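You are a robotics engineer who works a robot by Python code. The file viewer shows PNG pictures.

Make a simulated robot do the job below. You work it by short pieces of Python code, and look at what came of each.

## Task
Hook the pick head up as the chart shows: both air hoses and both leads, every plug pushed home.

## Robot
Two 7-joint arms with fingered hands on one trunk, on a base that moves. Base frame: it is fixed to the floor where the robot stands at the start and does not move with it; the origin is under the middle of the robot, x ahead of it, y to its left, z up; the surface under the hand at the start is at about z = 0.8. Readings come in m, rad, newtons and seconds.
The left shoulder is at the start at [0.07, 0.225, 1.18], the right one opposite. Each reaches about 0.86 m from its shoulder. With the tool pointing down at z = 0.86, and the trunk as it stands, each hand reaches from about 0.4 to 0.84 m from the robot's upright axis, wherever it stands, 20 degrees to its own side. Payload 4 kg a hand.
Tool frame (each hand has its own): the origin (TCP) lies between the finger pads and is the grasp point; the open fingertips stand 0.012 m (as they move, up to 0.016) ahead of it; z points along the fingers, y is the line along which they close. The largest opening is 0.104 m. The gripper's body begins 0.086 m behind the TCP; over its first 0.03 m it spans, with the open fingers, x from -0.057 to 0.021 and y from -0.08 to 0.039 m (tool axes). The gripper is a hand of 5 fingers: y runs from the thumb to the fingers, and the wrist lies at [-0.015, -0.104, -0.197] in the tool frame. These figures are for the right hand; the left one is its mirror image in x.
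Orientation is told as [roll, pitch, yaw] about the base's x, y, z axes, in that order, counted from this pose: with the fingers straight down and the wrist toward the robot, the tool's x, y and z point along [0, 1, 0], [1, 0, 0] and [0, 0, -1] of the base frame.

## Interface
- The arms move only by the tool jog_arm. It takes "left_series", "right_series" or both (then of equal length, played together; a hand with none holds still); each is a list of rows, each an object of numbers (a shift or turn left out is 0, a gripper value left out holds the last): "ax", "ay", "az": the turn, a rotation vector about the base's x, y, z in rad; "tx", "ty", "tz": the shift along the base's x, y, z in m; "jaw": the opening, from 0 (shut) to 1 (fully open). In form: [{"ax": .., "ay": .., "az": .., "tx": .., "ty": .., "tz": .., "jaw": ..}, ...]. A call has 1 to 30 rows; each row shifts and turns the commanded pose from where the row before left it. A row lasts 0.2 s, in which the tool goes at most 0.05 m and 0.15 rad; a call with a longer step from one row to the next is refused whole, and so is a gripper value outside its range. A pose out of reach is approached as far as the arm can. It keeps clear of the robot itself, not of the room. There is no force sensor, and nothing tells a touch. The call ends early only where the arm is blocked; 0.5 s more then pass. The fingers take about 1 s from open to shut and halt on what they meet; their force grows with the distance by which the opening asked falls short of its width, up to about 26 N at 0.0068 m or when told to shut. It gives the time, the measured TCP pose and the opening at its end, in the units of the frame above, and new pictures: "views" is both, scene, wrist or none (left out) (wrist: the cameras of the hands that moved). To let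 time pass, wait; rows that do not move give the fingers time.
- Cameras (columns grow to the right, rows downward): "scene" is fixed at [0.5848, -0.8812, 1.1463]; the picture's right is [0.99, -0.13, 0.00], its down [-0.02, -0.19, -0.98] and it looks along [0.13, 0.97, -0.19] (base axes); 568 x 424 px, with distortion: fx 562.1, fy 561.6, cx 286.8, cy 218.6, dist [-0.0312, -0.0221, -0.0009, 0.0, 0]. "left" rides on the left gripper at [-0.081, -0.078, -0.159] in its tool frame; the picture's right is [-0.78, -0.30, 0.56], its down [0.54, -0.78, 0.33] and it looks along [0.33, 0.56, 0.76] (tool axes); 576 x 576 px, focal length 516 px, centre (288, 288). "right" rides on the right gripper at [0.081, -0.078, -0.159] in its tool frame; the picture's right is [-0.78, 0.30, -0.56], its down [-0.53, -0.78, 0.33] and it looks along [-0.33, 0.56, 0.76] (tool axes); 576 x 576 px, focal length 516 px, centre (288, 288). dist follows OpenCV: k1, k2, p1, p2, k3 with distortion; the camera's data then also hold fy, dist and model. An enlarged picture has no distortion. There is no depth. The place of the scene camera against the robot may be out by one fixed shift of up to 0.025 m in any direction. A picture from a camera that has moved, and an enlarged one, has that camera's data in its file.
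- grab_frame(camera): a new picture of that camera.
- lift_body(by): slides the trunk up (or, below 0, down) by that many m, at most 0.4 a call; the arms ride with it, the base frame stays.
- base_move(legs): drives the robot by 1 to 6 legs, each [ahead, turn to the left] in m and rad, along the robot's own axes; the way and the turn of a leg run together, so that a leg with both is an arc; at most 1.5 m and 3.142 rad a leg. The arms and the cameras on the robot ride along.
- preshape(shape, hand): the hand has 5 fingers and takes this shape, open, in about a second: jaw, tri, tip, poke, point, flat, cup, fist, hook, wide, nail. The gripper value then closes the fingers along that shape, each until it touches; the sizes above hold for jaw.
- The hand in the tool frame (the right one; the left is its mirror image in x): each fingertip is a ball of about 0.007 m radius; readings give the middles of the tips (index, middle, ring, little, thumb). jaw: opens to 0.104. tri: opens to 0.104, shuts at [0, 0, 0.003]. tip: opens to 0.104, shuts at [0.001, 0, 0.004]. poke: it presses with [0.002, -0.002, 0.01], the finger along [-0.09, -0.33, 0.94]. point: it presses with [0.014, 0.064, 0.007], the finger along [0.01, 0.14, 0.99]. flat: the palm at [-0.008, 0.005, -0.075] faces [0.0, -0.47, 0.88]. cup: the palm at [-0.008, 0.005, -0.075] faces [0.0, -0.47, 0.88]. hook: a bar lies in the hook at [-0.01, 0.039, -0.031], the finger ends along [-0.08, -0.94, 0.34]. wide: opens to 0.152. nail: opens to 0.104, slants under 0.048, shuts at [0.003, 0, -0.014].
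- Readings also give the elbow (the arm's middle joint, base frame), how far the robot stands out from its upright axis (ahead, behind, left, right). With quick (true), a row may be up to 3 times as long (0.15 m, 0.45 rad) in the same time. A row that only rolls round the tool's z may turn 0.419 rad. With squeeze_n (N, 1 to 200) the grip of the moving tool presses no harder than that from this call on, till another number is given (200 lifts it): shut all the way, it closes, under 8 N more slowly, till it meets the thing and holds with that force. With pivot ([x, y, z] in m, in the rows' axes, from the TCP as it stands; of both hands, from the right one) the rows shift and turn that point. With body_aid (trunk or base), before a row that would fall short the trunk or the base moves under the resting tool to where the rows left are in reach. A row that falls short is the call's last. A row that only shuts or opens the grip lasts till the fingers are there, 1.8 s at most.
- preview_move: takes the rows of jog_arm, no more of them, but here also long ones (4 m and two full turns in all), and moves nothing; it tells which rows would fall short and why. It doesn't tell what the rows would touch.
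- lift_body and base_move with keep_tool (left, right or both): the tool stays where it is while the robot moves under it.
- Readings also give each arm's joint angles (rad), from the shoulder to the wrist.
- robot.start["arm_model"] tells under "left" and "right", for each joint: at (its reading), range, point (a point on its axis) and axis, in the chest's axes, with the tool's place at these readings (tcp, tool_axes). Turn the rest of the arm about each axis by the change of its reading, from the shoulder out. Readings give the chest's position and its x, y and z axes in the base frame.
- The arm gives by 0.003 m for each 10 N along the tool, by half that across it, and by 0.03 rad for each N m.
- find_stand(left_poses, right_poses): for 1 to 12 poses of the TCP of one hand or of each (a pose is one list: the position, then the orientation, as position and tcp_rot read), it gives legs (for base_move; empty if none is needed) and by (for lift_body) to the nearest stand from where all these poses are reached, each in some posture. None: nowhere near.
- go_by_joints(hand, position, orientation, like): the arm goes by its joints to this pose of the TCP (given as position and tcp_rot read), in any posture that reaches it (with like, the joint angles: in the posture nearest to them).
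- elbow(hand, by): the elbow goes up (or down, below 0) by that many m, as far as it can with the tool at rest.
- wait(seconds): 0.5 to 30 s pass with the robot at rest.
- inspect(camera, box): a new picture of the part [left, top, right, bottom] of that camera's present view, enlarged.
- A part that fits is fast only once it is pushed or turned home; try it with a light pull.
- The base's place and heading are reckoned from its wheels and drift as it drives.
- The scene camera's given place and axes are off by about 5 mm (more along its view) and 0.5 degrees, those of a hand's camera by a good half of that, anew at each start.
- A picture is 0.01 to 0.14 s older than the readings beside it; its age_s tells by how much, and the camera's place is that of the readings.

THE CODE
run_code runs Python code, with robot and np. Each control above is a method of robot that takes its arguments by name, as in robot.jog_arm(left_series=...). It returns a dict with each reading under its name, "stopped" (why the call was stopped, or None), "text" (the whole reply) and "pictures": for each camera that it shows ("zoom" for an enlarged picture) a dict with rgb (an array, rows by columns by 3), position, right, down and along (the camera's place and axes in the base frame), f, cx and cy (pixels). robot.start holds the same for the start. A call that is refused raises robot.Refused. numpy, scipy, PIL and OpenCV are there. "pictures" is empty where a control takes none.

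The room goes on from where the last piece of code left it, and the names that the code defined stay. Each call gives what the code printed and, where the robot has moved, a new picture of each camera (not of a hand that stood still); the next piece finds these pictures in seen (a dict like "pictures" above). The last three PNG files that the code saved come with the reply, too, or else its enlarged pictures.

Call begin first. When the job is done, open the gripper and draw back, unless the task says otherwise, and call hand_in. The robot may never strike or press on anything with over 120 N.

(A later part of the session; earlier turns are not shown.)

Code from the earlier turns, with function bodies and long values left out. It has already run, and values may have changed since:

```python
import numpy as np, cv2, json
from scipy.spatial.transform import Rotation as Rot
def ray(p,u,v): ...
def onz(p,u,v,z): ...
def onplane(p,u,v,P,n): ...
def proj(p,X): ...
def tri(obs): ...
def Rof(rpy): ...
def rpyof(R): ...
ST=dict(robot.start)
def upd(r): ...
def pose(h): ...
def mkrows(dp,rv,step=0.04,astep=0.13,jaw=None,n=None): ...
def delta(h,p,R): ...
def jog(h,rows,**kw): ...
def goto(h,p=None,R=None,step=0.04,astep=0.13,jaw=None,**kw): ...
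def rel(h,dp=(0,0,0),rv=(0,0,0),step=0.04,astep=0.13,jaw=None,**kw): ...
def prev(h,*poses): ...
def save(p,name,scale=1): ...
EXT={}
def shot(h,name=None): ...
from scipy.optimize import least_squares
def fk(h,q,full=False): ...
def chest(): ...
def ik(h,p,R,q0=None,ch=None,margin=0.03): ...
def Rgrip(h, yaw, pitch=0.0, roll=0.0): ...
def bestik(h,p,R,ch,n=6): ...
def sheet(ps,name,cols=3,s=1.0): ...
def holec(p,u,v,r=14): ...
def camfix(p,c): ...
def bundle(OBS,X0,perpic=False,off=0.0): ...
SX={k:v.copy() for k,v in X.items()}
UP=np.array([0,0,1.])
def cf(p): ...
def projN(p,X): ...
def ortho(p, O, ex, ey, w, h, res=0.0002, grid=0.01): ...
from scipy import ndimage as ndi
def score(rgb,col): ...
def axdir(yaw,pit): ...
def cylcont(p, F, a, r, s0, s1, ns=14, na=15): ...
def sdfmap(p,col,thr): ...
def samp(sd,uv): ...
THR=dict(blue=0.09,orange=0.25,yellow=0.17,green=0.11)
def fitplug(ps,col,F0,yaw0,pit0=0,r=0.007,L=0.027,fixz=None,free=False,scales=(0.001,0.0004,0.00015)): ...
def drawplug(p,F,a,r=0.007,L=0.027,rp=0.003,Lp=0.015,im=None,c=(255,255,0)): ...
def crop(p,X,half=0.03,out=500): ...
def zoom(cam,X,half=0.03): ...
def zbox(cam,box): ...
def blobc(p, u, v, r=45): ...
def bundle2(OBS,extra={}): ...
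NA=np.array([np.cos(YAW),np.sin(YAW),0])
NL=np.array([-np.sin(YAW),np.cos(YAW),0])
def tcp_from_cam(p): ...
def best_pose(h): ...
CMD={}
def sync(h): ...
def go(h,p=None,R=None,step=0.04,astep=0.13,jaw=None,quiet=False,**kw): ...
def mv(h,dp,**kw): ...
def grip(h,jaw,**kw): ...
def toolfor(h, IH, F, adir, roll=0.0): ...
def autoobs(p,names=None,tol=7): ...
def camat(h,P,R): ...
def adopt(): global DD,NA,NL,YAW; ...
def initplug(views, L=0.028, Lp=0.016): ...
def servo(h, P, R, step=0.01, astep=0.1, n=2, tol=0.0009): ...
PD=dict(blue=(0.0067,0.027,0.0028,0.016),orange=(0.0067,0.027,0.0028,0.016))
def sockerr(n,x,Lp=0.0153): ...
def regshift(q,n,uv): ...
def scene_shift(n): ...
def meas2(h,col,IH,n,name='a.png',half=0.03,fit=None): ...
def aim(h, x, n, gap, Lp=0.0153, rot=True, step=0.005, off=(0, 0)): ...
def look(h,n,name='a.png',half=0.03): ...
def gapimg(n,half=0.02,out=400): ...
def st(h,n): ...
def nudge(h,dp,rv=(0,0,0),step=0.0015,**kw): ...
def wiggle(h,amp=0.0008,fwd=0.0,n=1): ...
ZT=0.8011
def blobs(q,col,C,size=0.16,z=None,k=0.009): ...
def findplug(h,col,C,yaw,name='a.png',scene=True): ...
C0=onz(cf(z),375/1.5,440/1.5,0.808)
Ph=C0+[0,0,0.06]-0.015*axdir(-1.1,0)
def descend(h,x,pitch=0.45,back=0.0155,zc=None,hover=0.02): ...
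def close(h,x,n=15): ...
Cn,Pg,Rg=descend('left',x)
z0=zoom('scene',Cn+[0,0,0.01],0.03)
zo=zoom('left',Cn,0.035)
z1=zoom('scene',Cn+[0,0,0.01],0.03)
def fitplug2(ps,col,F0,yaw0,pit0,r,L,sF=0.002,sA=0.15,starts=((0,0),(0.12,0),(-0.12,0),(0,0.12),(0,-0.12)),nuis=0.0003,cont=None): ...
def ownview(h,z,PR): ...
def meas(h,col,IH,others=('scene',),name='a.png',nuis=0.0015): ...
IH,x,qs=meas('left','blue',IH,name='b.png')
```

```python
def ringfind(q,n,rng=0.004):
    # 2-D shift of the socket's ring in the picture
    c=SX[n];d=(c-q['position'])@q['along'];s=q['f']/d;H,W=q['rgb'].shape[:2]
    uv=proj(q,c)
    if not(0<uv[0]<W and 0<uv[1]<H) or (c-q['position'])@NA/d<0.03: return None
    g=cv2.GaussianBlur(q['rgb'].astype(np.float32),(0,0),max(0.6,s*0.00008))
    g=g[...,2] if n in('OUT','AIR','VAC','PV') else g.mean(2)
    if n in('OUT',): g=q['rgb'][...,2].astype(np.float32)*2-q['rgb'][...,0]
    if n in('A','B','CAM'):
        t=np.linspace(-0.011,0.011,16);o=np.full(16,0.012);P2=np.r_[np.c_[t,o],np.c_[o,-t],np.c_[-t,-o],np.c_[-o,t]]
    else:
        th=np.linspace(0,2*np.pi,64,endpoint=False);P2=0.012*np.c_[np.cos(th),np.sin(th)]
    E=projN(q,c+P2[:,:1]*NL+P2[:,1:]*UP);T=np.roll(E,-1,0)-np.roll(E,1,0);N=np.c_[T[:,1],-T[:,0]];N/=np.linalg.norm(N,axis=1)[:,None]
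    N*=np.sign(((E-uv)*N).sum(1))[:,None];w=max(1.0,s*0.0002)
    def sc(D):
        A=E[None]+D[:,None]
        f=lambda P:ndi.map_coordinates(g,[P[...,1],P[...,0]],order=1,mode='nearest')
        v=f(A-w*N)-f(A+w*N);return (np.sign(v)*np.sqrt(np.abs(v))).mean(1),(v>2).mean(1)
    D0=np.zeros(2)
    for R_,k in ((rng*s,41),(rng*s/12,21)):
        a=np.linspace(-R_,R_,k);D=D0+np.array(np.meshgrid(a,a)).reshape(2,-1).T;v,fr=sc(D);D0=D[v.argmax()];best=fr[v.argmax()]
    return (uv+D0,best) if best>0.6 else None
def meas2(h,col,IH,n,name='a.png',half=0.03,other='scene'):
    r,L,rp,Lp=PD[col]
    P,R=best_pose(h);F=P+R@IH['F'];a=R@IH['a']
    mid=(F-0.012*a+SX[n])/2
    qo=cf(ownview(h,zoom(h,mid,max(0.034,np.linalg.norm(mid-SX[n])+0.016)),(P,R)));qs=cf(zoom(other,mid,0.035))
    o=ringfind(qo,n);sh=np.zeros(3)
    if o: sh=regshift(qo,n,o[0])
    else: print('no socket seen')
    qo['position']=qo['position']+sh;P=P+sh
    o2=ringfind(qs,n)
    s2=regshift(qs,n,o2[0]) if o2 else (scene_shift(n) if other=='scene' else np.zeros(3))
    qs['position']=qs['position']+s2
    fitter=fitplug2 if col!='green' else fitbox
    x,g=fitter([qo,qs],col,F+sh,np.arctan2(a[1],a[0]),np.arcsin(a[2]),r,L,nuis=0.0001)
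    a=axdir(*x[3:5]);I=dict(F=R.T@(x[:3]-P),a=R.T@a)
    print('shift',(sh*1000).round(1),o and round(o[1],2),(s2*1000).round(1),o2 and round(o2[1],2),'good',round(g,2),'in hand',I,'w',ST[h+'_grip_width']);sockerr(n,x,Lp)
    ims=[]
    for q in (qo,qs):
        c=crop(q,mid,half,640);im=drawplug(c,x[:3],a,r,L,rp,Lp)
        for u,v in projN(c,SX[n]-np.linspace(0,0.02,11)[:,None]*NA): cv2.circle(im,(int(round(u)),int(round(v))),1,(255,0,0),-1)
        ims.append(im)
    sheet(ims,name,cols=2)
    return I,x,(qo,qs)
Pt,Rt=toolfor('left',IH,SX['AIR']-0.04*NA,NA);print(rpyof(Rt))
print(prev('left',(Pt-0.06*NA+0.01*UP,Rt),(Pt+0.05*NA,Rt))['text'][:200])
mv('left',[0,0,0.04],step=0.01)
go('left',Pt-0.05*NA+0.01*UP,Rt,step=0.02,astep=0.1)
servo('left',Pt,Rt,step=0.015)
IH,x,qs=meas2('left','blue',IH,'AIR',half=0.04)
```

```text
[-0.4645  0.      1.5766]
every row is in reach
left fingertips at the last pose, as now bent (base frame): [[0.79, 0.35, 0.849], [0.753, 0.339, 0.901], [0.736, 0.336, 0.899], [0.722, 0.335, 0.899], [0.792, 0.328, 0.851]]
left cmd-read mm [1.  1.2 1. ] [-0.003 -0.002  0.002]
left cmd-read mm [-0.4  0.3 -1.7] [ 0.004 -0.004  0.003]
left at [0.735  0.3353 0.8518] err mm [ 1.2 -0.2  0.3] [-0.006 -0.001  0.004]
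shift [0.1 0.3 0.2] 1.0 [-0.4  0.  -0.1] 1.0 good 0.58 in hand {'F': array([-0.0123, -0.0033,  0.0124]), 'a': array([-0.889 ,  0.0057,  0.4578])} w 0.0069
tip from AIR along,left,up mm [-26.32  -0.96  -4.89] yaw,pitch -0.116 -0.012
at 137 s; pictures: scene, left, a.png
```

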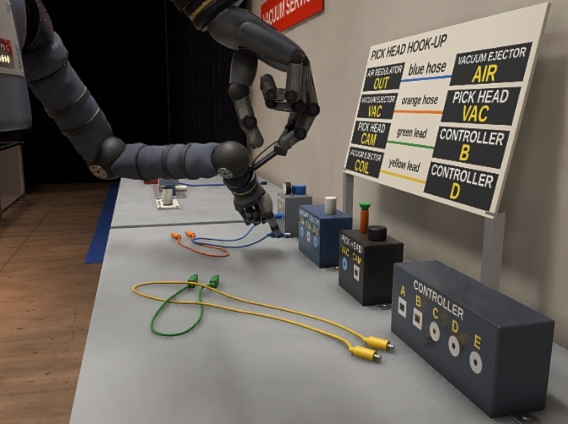

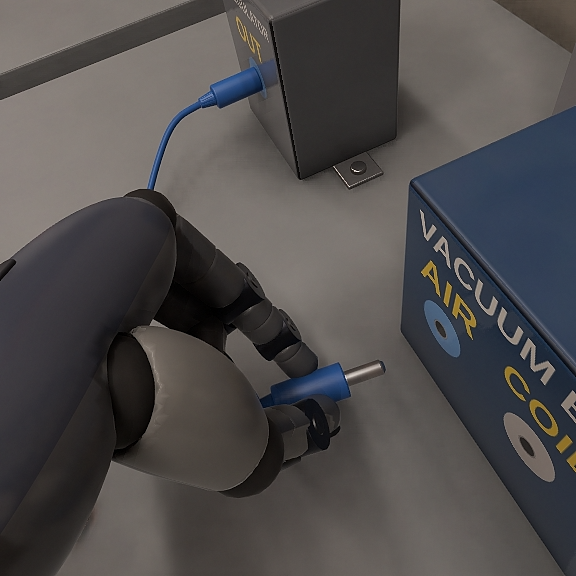

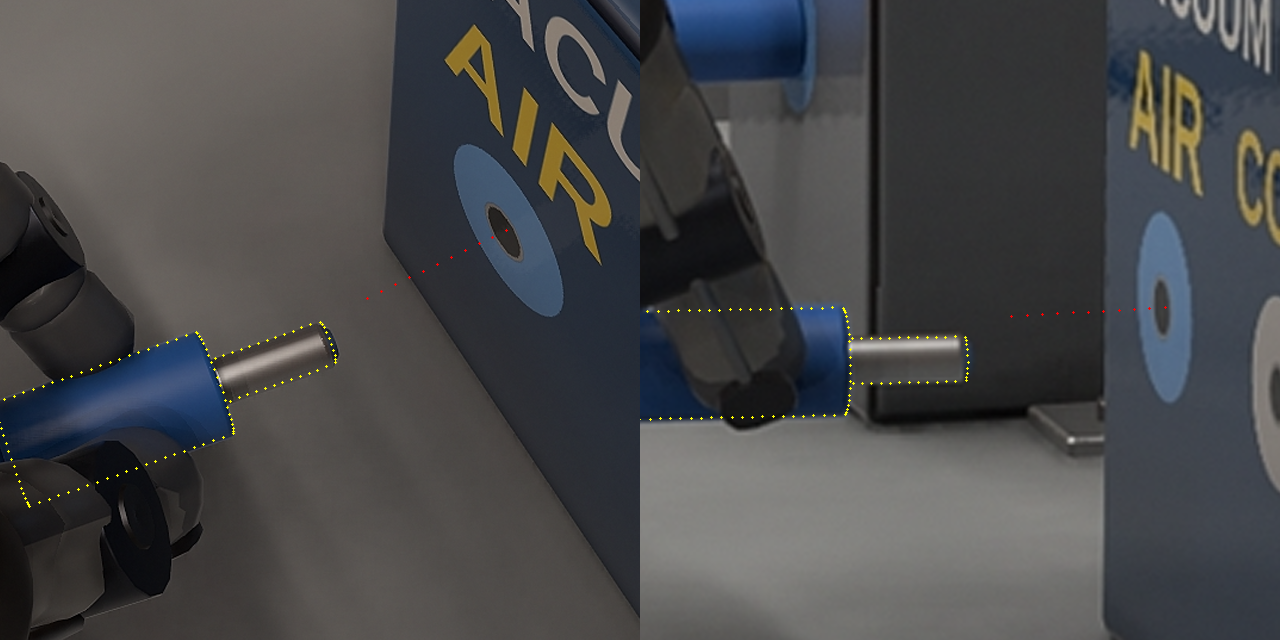

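```python
aim('left',x,'AIR',0.007)
IH,x,qs=meas2('left','blue',IH,'AIR')
```

```text
shift [-0.7  0.7  0.2] 1.0 [-0.4  0.1  0. ] 1.0 good 0.55 in hand {'F': array([-0.0123, -0.0033,  0.0126]), 'a': array([-0.8937, -0.0014,  0.4488])} w 0.0069
tip from AIR along,left,up mm [-6.32 -0.11  0.76] yaw,pitch -0.005 0.012
at 139 s; pictures: scene, left, a.png
```

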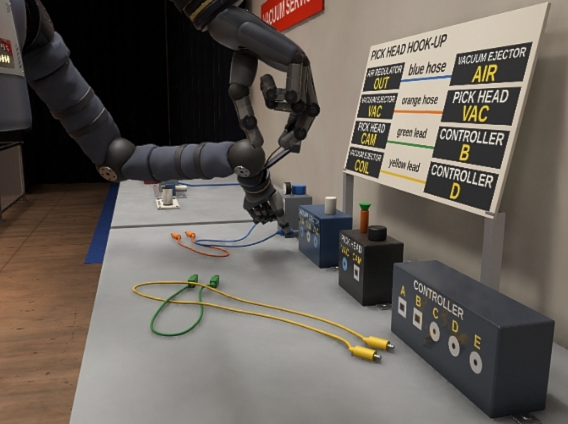

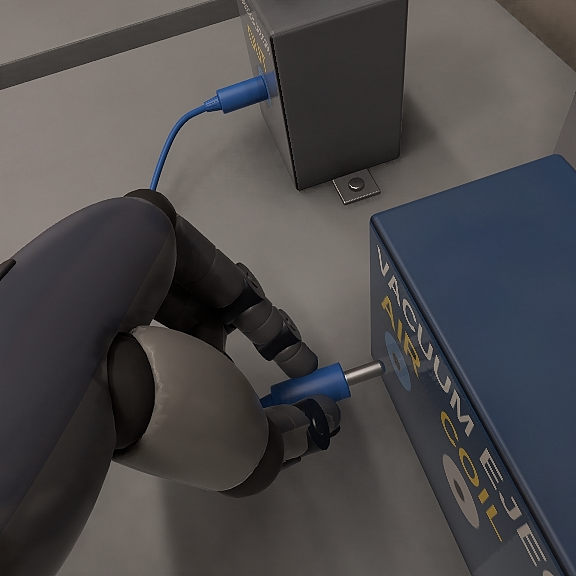

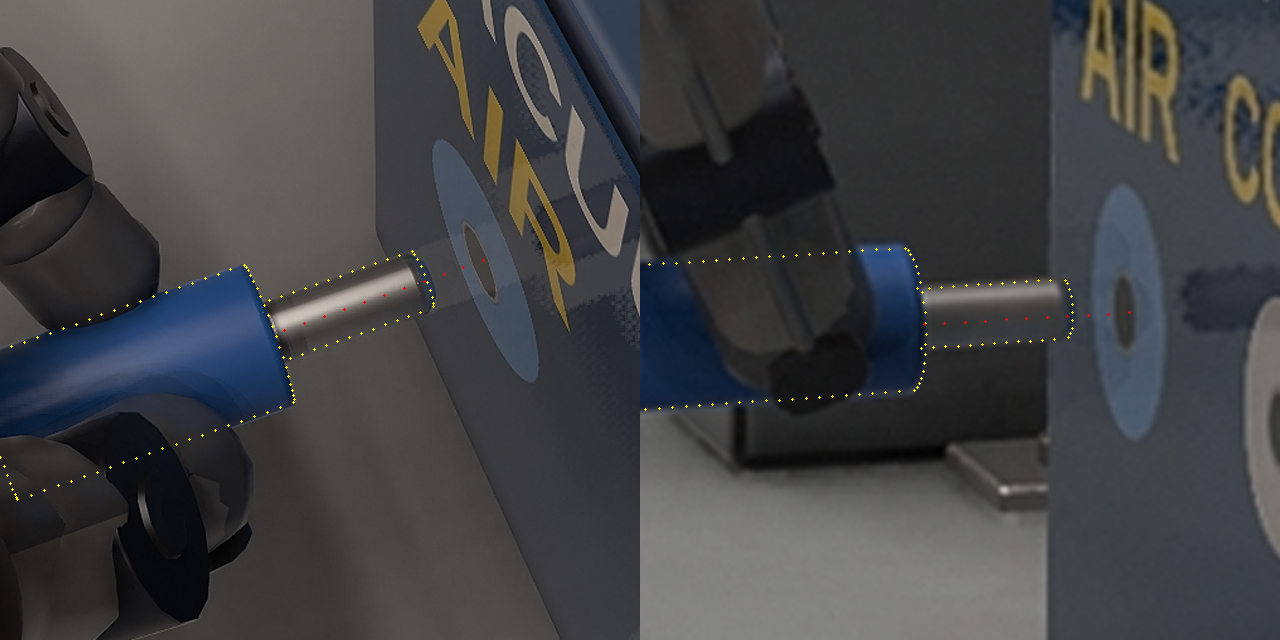

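```python
st('left','AIR')
nudge('left',0.003*NA+0.0001*NL-0.0006*UP);st('left','AIR');ims=[gapimg('AIR')]
nudge('left',0.007*NA);st('left','AIR');ims.append(gapimg('AIR'))
nudge('left',0.007*NA);st('left','AIR');ims.append(gapimg('AIR'))
sheet(ims,'a.png',cols=3);look('left','AIR','b.png')
```

```text
tcp [-37.7   2.6   5.9] cmd-meas [-0.  -0.6 -0.6] [-0.477 -0.002  1.69 ] w 0.0069
tcp [-34.7   2.3   5.1] cmd-meas [-0.1 -0.2 -0.4] [-0.476 -0.003  1.689] w 0.0069
tcp [-28.8   3.1   4.4] cmd-meas [ 1.1 -1.   0.4] [-0.476 -0.004  1.689] w 0.0069
tcp [-23.3   3.6   6. ] cmd-meas [ 2.5 -1.5 -1.3] [-0.475 -0.003  1.688] w 0.0059
tcp from socket [-23.3   3.6   6. ] cmd-meas [ 2.5 -1.5 -1.3] w 0.0059
at 142 s; pictures: scene, left, a.png, b.png
```

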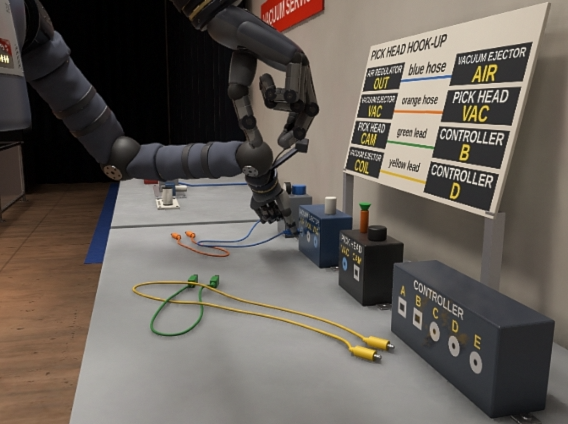

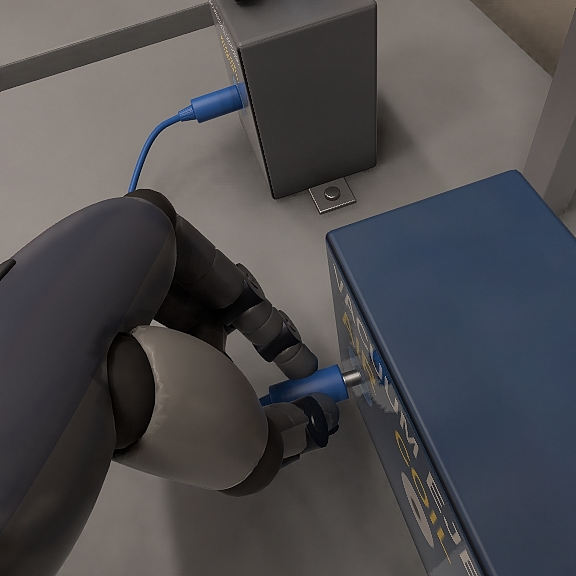

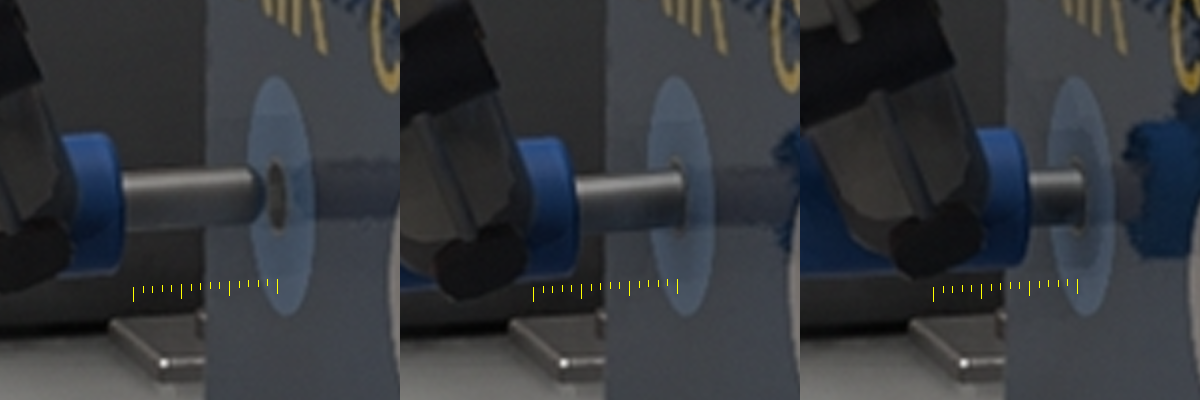

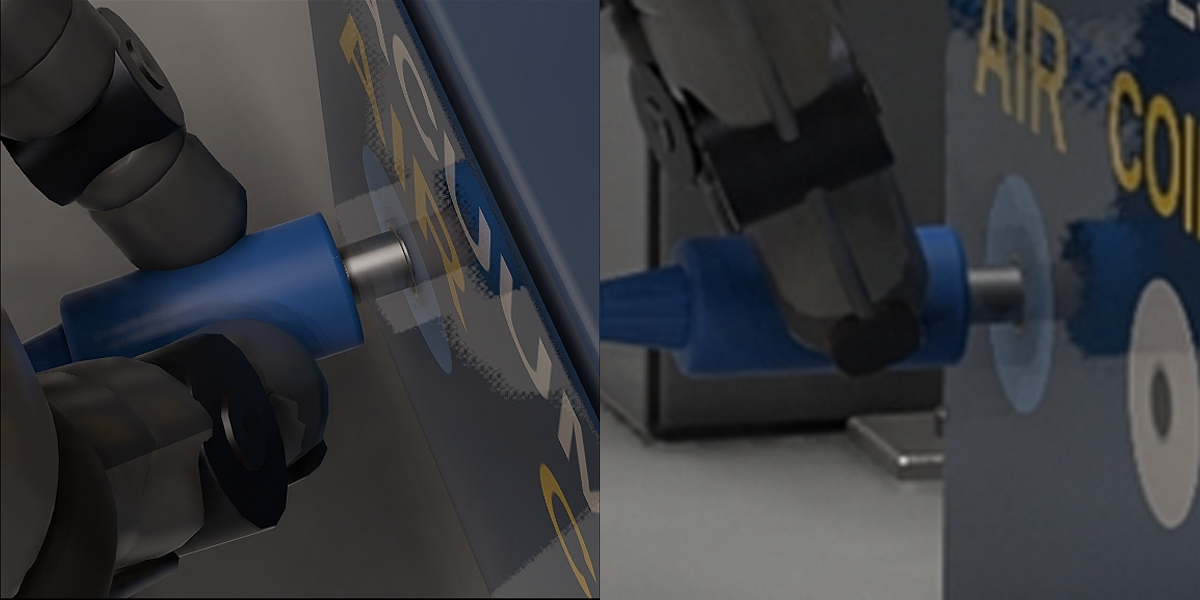

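```python
nudge('left',-0.001*NA)
grip('left',0.2,squeeze_n=200);ims=[gapimg('AIR')]
P,R=best_pose('left');tg=SX['AIR']-0.0235*NA+0.002*NL+0.0022*UP
nudge('left',tg-P);st('left','AIR')
grip('left',0.0);st('left','AIR');ims.append(gapimg('AIR'))
wiggle('left',0.0008,0.006);st('left','AIR');ims.append(gapimg('AIR'))
wiggle('left',0.0008,0.003);st('left','AIR');ims.append(gapimg('AIR'))
sheet(ims,'a.png',cols=4);look('left','AIR','b.png')
```

```text
width 0.0207 [[-0.0007, 0.0176, 0.0032], [0.0083, -0.0036, -0.0502], [-0.0003, -0.0194, 0.003]]
tcp [-23.7   0.5   1.4] cmd-meas [ 1.4  0.2 -0.3] [-0.476 -0.003  1.69 ] w 0.0207
width 0.0078 [[-0.0018, 0.0092, 0.0045], [0.0082, -0.0026, -0.0522], [-0.0001, -0.0127, 0.0018]]
tcp [-23.4   0.7   1.4] cmd-meas [ 1.1 -0.  -0.3] [-0.476 -0.003  1.691] w 0.0078
tcp [-20.6   1.8   0.8] cmd-meas [ 4.3 -1.1  0.3] [-0.473 -0.004  1.691] w 0.0077
tcp [-19.6   1.6   0.5] cmd-meas [ 6.4 -0.9  0.5] [-0.471 -0.004  1.69 ] w 0.0077
tcp from socket [-19.6   1.6   0.5] cmd-meas [ 6.4 -0.9  0.5] w 0.0077
at 151 s; pictures: scene, left, a.png, b.png
```

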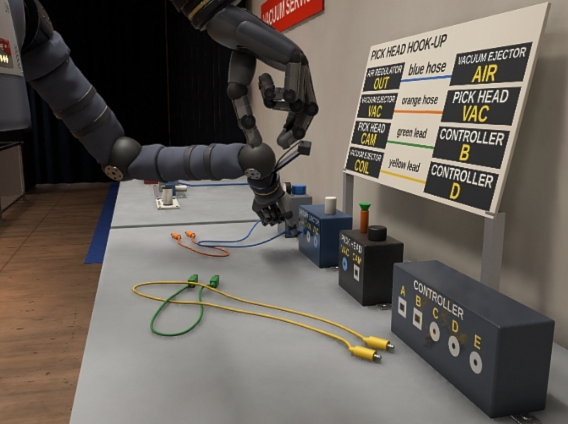

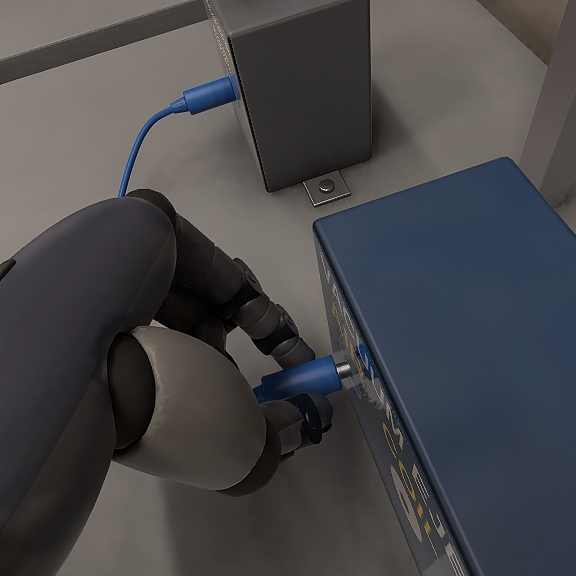

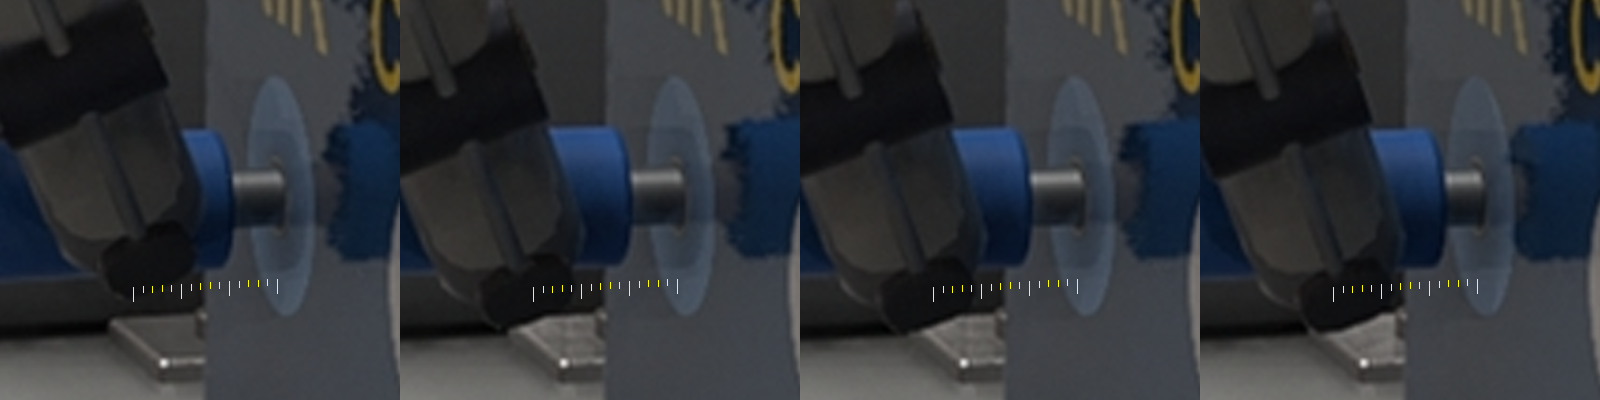

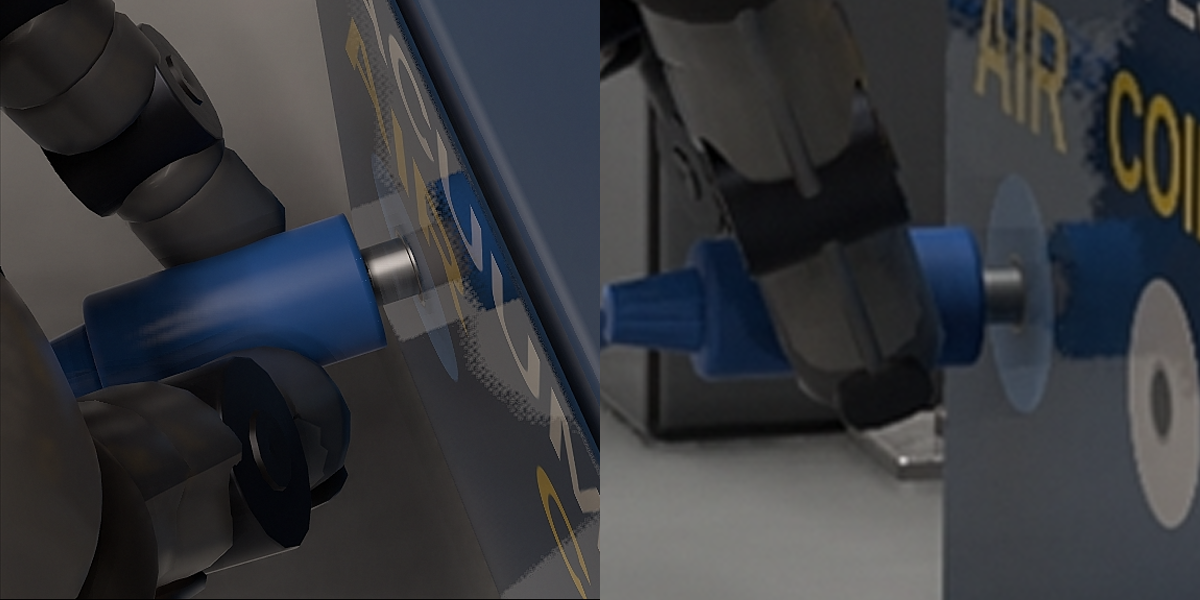

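```python
ims=[]
wiggle('left',0.0008,0.003);st('left','AIR');ims.append(gapimg('AIR'))
wiggle('left',0.0008,0.002);st('left','AIR');ims.append(gapimg('AIR'))
sheet(ims,'a.png',cols=4);look('left','AIR','b.png')
```

```text
tcp [-15.3   0.5   1.5] cmd-meas [ 5.1  0.2 -0.4] [-0.472 -0.003  1.689] w 0.0077
tcp [-14.5   0.8   1.4] cmd-meas [ 6.3 -0.1 -0.4] [-0.47  -0.005  1.692] w 0.0077
tcp from socket [-14.5   0.8   1.4] cmd-meas [ 6.3 -0.1 -0.4] w 0.0077
at 155 s; pictures: scene, left, a.png, b.png
```

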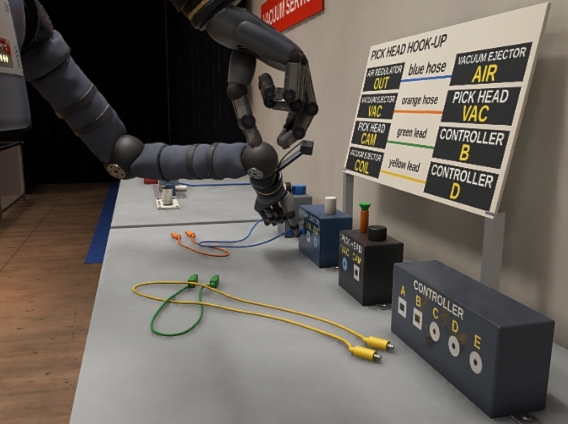

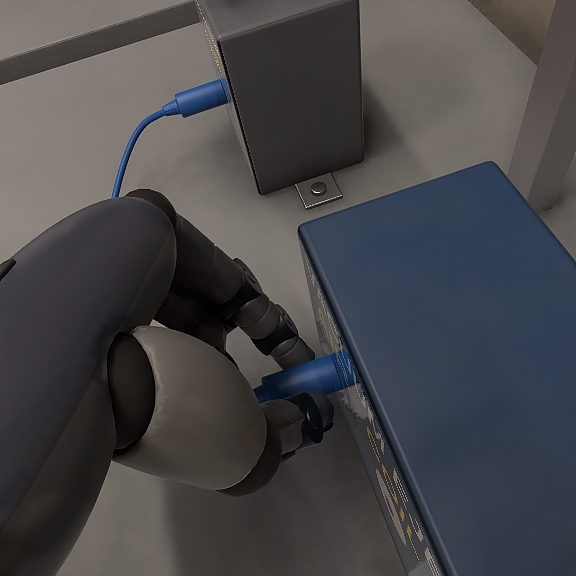

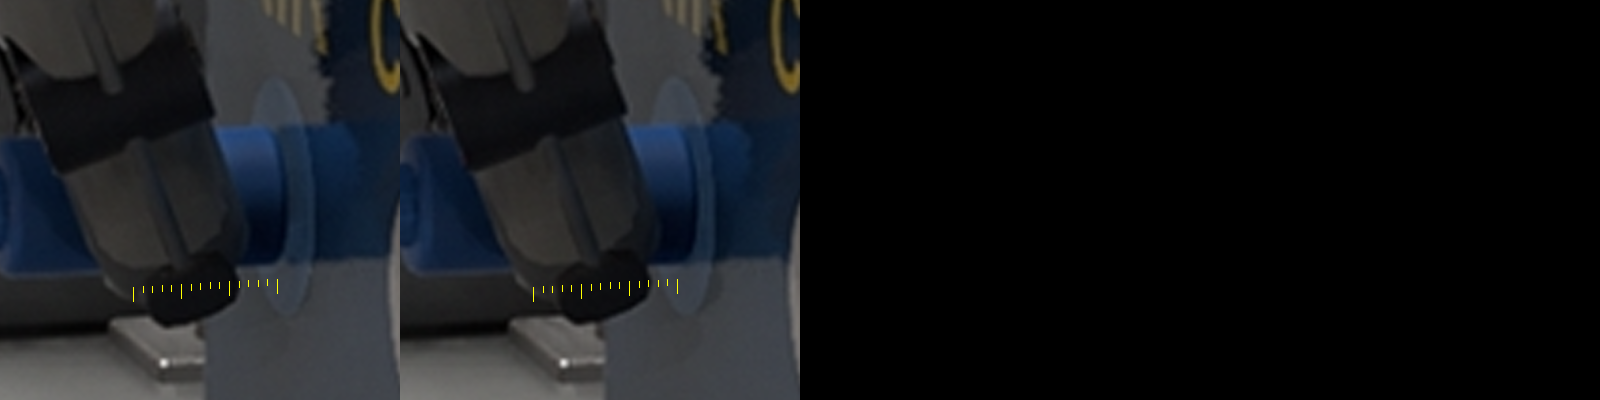

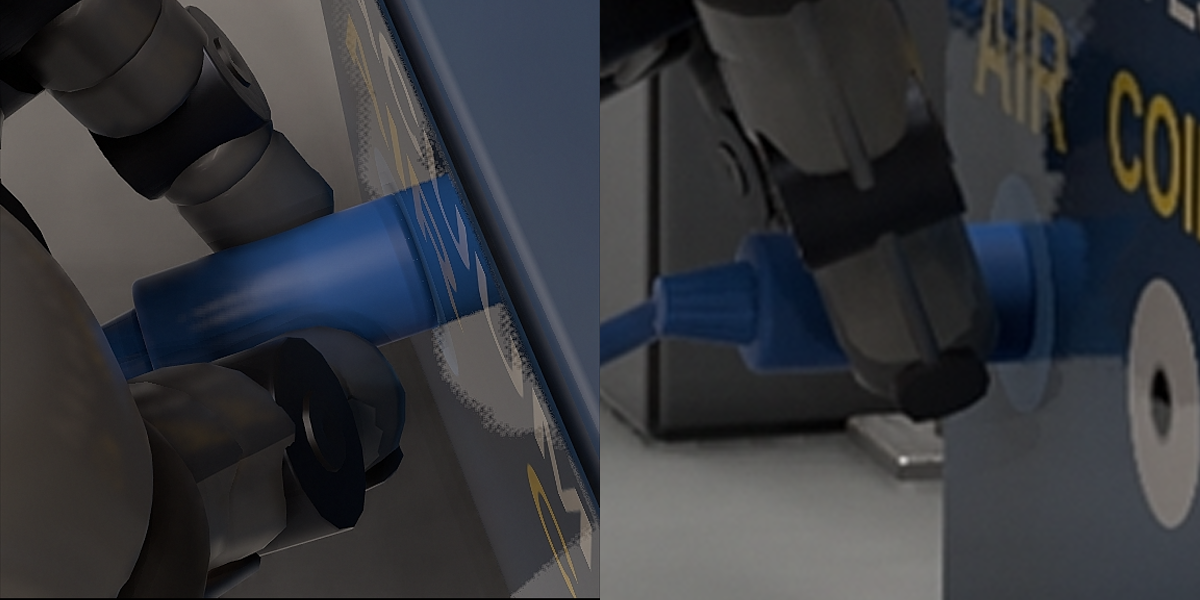

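```python
def finish(h,n,neutral=0.0005,pull=0.0015):
    ims=[]
    nudge(h,0.0015*NA);st(h,n);ims.append(gapimg(n))
    P,R=best_pose(h);e=(CMD[h][0]-P)@NA
    nudge(h,-(e-neutral+0.002)*NA,step=0.002);st(h,n)
    nudge(h,-pull*NA);st(h,n);ims.append(gapimg(n))
    nudge(h,(pull+0.003)*NA);nudge(h,-0.002*NA)
    grip(h,0.22);sync(h)
    mv(h,-0.008*NA+0.022*UP,step=0.008,quiet=True)
    mv(h,-0.03*NA+0.045*UP,step=0.02,quiet=True)
    ims.append(gapimg(n));sheet(ims,'a.png',cols=3)
finish('left','AIR')
z=zoom('scene',[0.58,0.45,0.81],0.11);save(z,'b.png',1.5)
```

```text
tcp [-14.2   0.8   1. ] cmd-meas [ 7.4 -0.1  0. ] [-0.47  -0.005  1.692] w 0.0077
tcp [-16.3   0.5   1.5] cmd-meas [ 0.6  0.3 -0.5] [-0.477 -0.004  1.686] w 0.0074
tcp [-16.6   0.3   1.6] cmd-meas [-0.6  0.4 -0.6] [-0.477 -0.003  1.688] w 0.0074
width 0.0235 [[-0.0001, 0.0182, 0.0032], [0.0086, -0.0034, -0.0505], [-0.0002, -0.0201, 0.0028]]
at 163 s; pictures: scene, left, a.png, b.png
```

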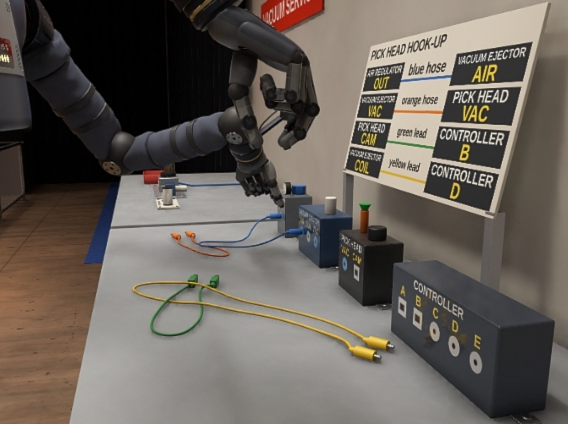

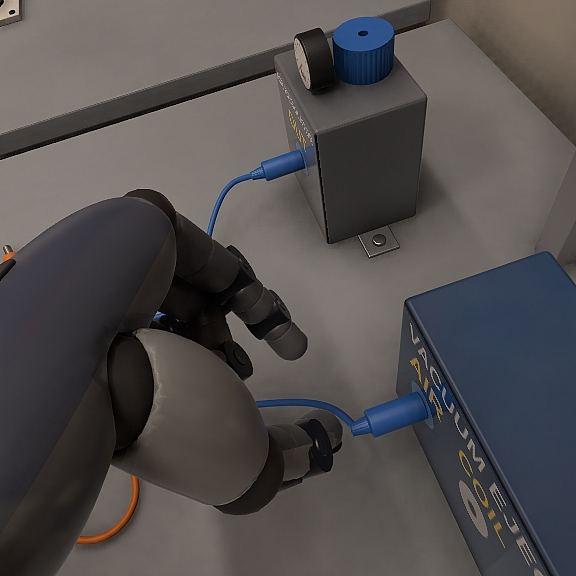

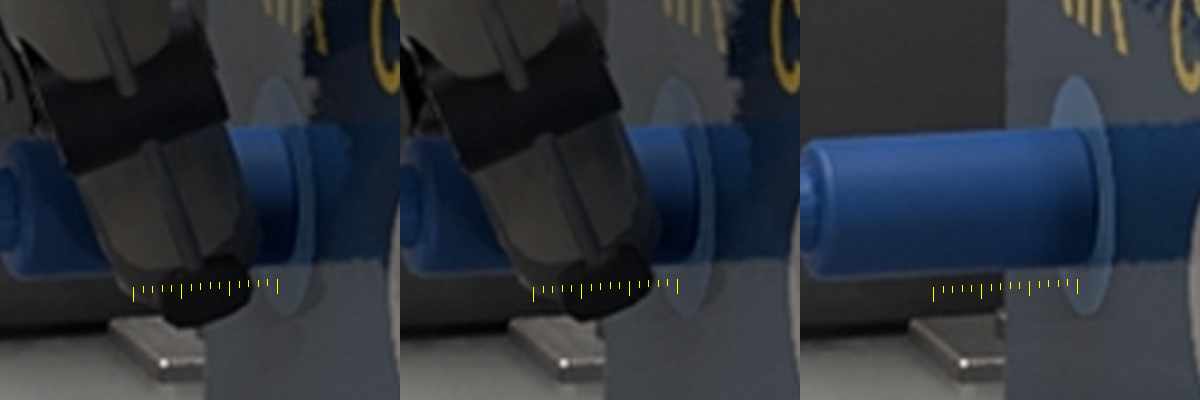

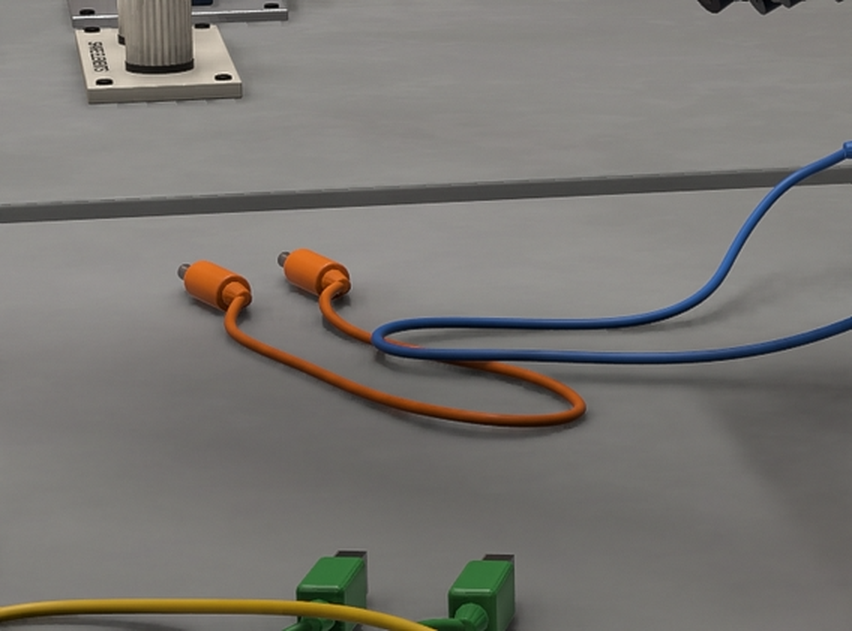

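```python
q=cf(z)
O1=onz(q,217/1.5,285/1.5,0.808);O2=onz(q,316/1.5,272/1.5,0.808);print(O1,O2,onz(q,372/1.5,340/1.5,0.807),onz(q,585/1.5,408/1.5,0.803))
def pathik(h,poses,q0=None,ch=None,n=6):
    P0,Rc=CMD[h];q=np.array(ST[h+'_joint angles']) if q0 is None else q0
    for P,R in poses:
        rv=Rot.from_matrix(R@Rc.T).as_rotvec();worst=0
        for k in range(1,n+1):
            q,e,el=ik(h,P0+(np.array(P)-P0)*k/n,Rot.from_rotvec(rv*k/n).as_matrix()@Rc,q0=q,ch=ch);worst=max(worst,e)
        print(np.round(P,3),q.round(2),round(worst,4),el.round(2));P0,Rc=np.array(P),R
    return q
for pit in (0.45,0.2):
    V=[([0.58,0.52,0.92],Rgrip('left',1.0,pit)),(O2+[0,0,0.06],Rgrip('left',2.1,pit)),(O2,Rgrip('left',2.1,pit))]
    pathik('left',V);print(prev('left',*V)['text'][:350])
```

```text
[0.5055 0.5151 0.808 ] [0.5401 0.5318 0.808 ] [0.5623 0.4284 0.807 ] [0.6316 0.3435 0.803 ]
[0.58 0.52 0.92] [ 0.26  0.12  0.39  1.79 -0.85 -1.98  1.93] 0.0 [0.36 0.27 0.96]
[0.54  0.532 0.868] [ 0.82  0.01  1.14  1.16 -1.4  -1.98  2.69] 0.0 [0.5  0.25 1.05]
[0.54  0.532 0.808] [ 0.78  0.06  1.19  0.97 -1.33 -1.87  2.84] 0.0 [0.49 0.26 1.04]
every row is in reach
left fingertips at the last pose, as now bent (base frame): [[0.523, 0.524, 0.803], [0.557, 0.509, 0.845], [0.569, 0.495, 0.846], [0.576, 0.484, 0.847], [0.556, 0.542, 0.804]]
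[0.58 0.52 0.92] [ 0.47  0.02  0.6   1.67 -1.02 -1.98  1.62] 0.0 [0.42 0.24 0.98]
[0.54  0.532 0.868] [ 0.91  0.05  1.3   1.18 -1.4  -1.98  2.48] 0.0 [0.52 0.26 1.07]
[0.54  0.532 0.808] [ 0.86  0.09  1.36  1.01 -1.33 -1.87  2.61] 0.0 [0.5  0.28 1.06]
every row is in reach
left fingertips at the last pose, as now bent (base frame): [[0.523, 0.523, 0.803], [0.552, 0.518, 0.851], [0.563, 0.504, 0.856], [0.57, 0.494, 0.861], [0.556, 0.542, 0.804]]
at 163 s; pictures: scene
```

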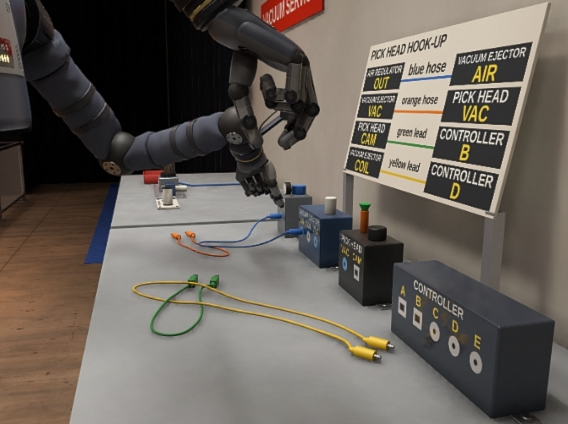

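```python
go('left',[0.62,0.48,0.93],Rgrip('left',0.8,0.45),jaw=0.27)
go('left',O2+[0,0,0.06]-0.025*axdir(2.05,0),Rgrip('left',2.05,0.45),astep=0.1)
print(ST['left_joint angles'],ST['left_elbow'])
x=findplug('left','orange',O2,2.05,scene=False)
```

```text
left cmd-read mm [0.2 0.2 0. ] [ 0.    -0.    -0.004]
left cmd-read mm [0.3 0.4 0.4] [-0.002 -0.005  0.001]
[0.777, -0.038, 1.056, 1.203, -1.361, -2.011, 2.681] [0.4922, 0.2292, 1.0408]
[(array([0.5392, 0.5268]), np.float64(1.949799217421867), 299.84000000000003), (array([0.5065, 0.5079]), np.float64(2.153233982393772), 415.04)]
flat [ 0.5351  0.5365  0.8078  2.0112 -0.0001] 0.7924528301886793
at 168 s; pictures: scene, left, a.png
```

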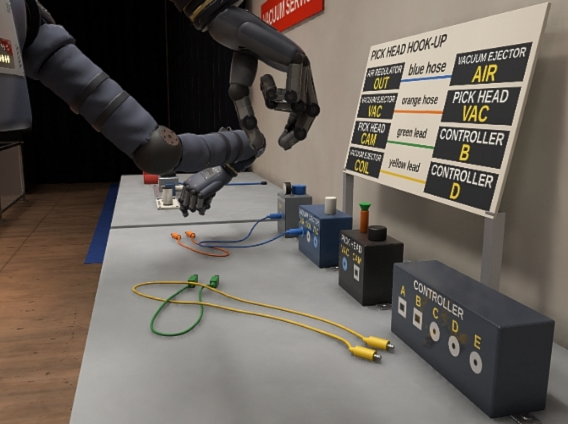

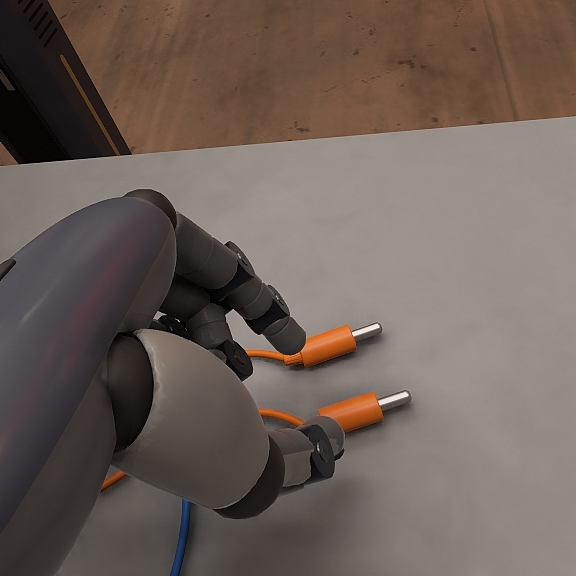

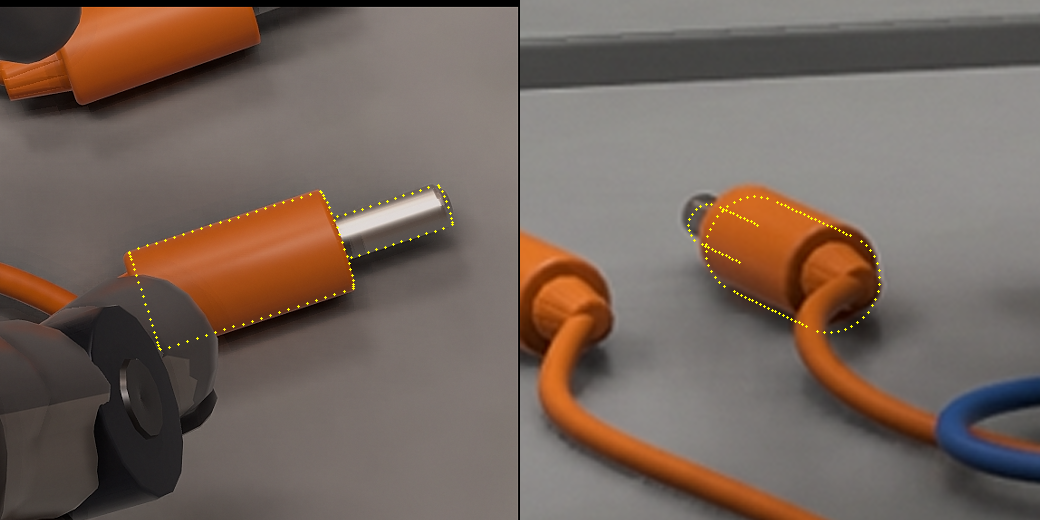

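```python
def close(h,x,n=8,t=2.0):
    grip(h,0.0,squeeze_n=n)
    for k in range(4):
        w=ST[h+'_grip_width'];upd(robot.wait(seconds=0.7))
        if abs(ST[h+'_grip_width']-w)<0.0012 and k>0: break
    print('w',ST[h+'_grip_width'],np.array(ST[h+'_fingertips'])[[0,4]].tolist())
    P,R=best_pose(h);return dict(F=R.T@(x[:3]-P),a=R.T@axdir(*x[3:5]))
grip('left',0.24)
Cn,Pg,Rg=descend('left',x,zc=ZT+0.0055)
zo=zoom('left',Cn,0.035)
IH=close('left',x);print(IH)
z1=zoom('scene',Cn+[0,0,0.01],0.03)
sheet([zo,z1],'a.png',cols=2)
mv('left',[0,0,0.015],step=0.005)
IH,x,qs=meas('left','orange',IH,name='b.png')
```

```text
width 0.0229 [[-0.0014, 0.0149, 0.0033], [0.0089, -0.0032, -0.049], [-0.0009, -0.0158, 0.0024]]
left at [0.5429 0.5206 0.8294] err mm [-0.5  0.5  0.3] [-0.001  0.004 -0.006]
down err [-0.1  0.3 -2.4]
width 0.0118 [[0.0004, 0.0137, 0.0045], [0.0088, -0.0047, -0.0472], [-0.0011, -0.0143, 0.0026]]
w 0.0102 [[-0.0012, 0.011, 0.0042], [-0.001, -0.0124, 0.0028]]
{'F': array([-0.0144, -0.    ,  0.0117]), 'a': array([-0.9003, -0.0036,  0.4353])}
left cmd-read mm [1.1 0.2 0.6] [-0.002 -0.    -0.001]
plug [ 0.5361  0.5384  0.8218  2.0194 -0.0809] good 0.43 in hand {'F': array([-0.0146, -0.0024,  0.0091]), 'a': array([-0.863 ,  0.0057,  0.5052])} w 0.0093
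at 174 s; pictures: scene, left, a.png, b.png
```

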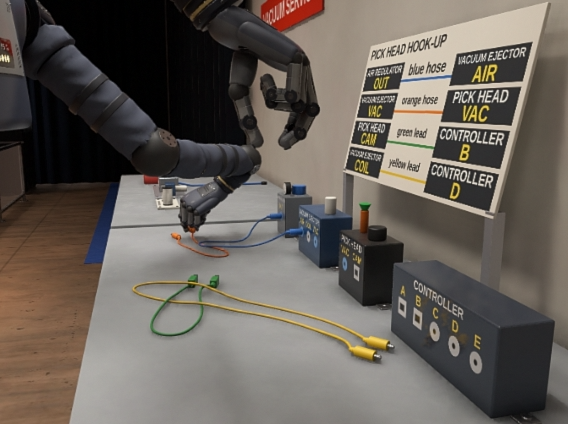

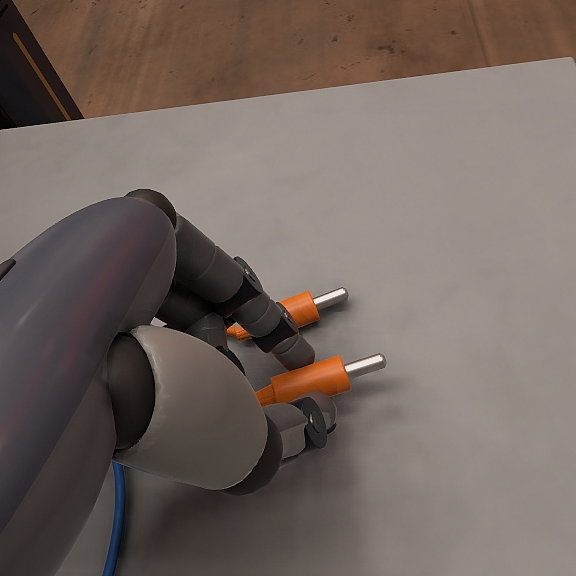

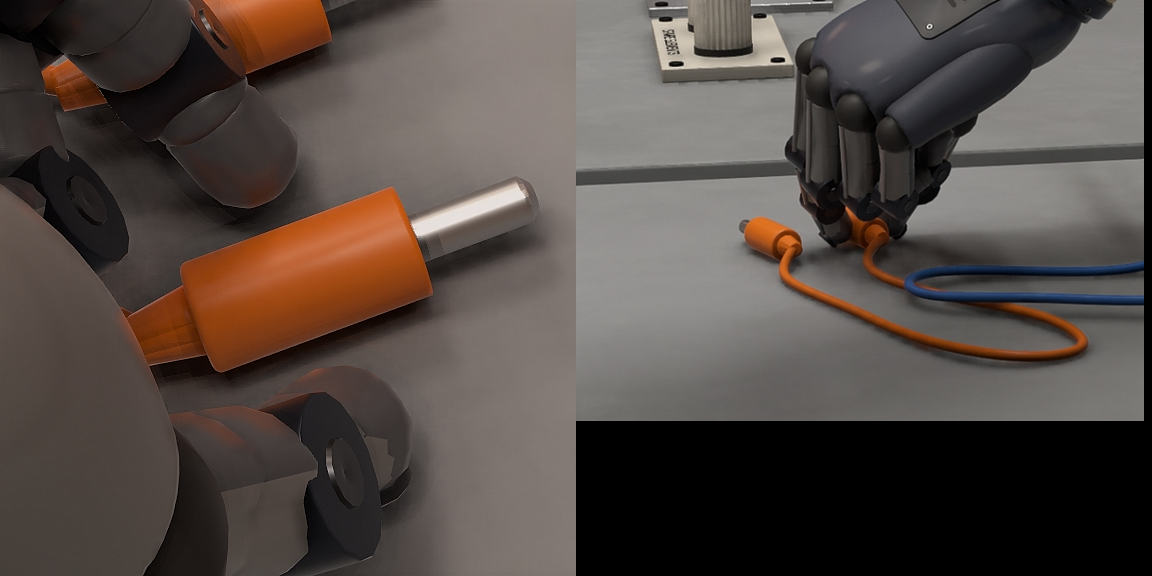

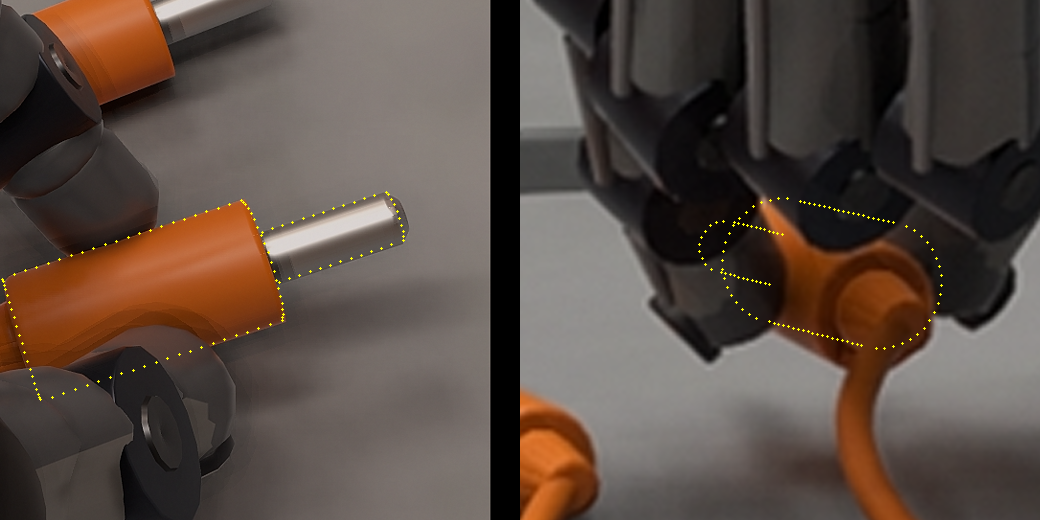

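```python
IH=dict(F=np.array([-0.0142,-0.002,0.0112]),a=np.array([-0.89,0.0,0.455]))
Pt,Rt=toolfor('left',IH,SX['VAC']-0.04*NA,NA)
V=[([0.525,0.52,0.855],Rgrip('left',1.9,0.45)),([0.50,0.44,0.86],Rgrip('left',1.3,0.45)),([0.53,0.34,0.865],Rgrip('left',0.7,0.45)),([0.62,0.26,0.865],Rgrip('left',0.25,0.45)),(Pt,Rt),(Pt+0.045*NA,Rt)]
pathik('left',V);print(prev('left',*V)['text'][:350])
```

```text
[0.525 0.52  0.855] [ 0.7  -0.1   1.08  1.34 -1.39 -1.88  2.5 ] 0.0 [0.47 0.21 1.02]
[0.5  0.44 0.86] [ 0.25 -0.37  0.66  1.88 -1.25 -1.77  2.09] 0.0 [0.34 0.12 0.97]
[0.53  0.34  0.865] [-0.13 -0.37  0.15  2.09 -1.13 -1.69  1.93] 0.0 [0.23 0.11 0.96]
[0.62  0.26  0.865] [-0.07 -0.34 -0.05  1.97 -1.07 -1.56  1.77] 0.0 [0.25 0.11 0.96]
[0.748 0.232 0.855] [ 0.26 -0.3  -0.    1.54 -1.01 -1.47  1.82] 0.0 [0.35 0.13 0.97]
[0.792 0.238 0.855] [ 0.4  -0.28  0.03  1.36 -0.99 -1.44  1.86] 0.0 [0.39 0.14 0.98]
every row is in reach
left fingertips at the last pose, as now bent (base frame): [[0.794, 0.25, 0.853], [0.761, 0.231, 0.901], [0.743, 0.226, 0.9], [0.731, 0.223, 0.9], [0.797, 0.226, 0.854]]
at 174 s; pictures: scene
```

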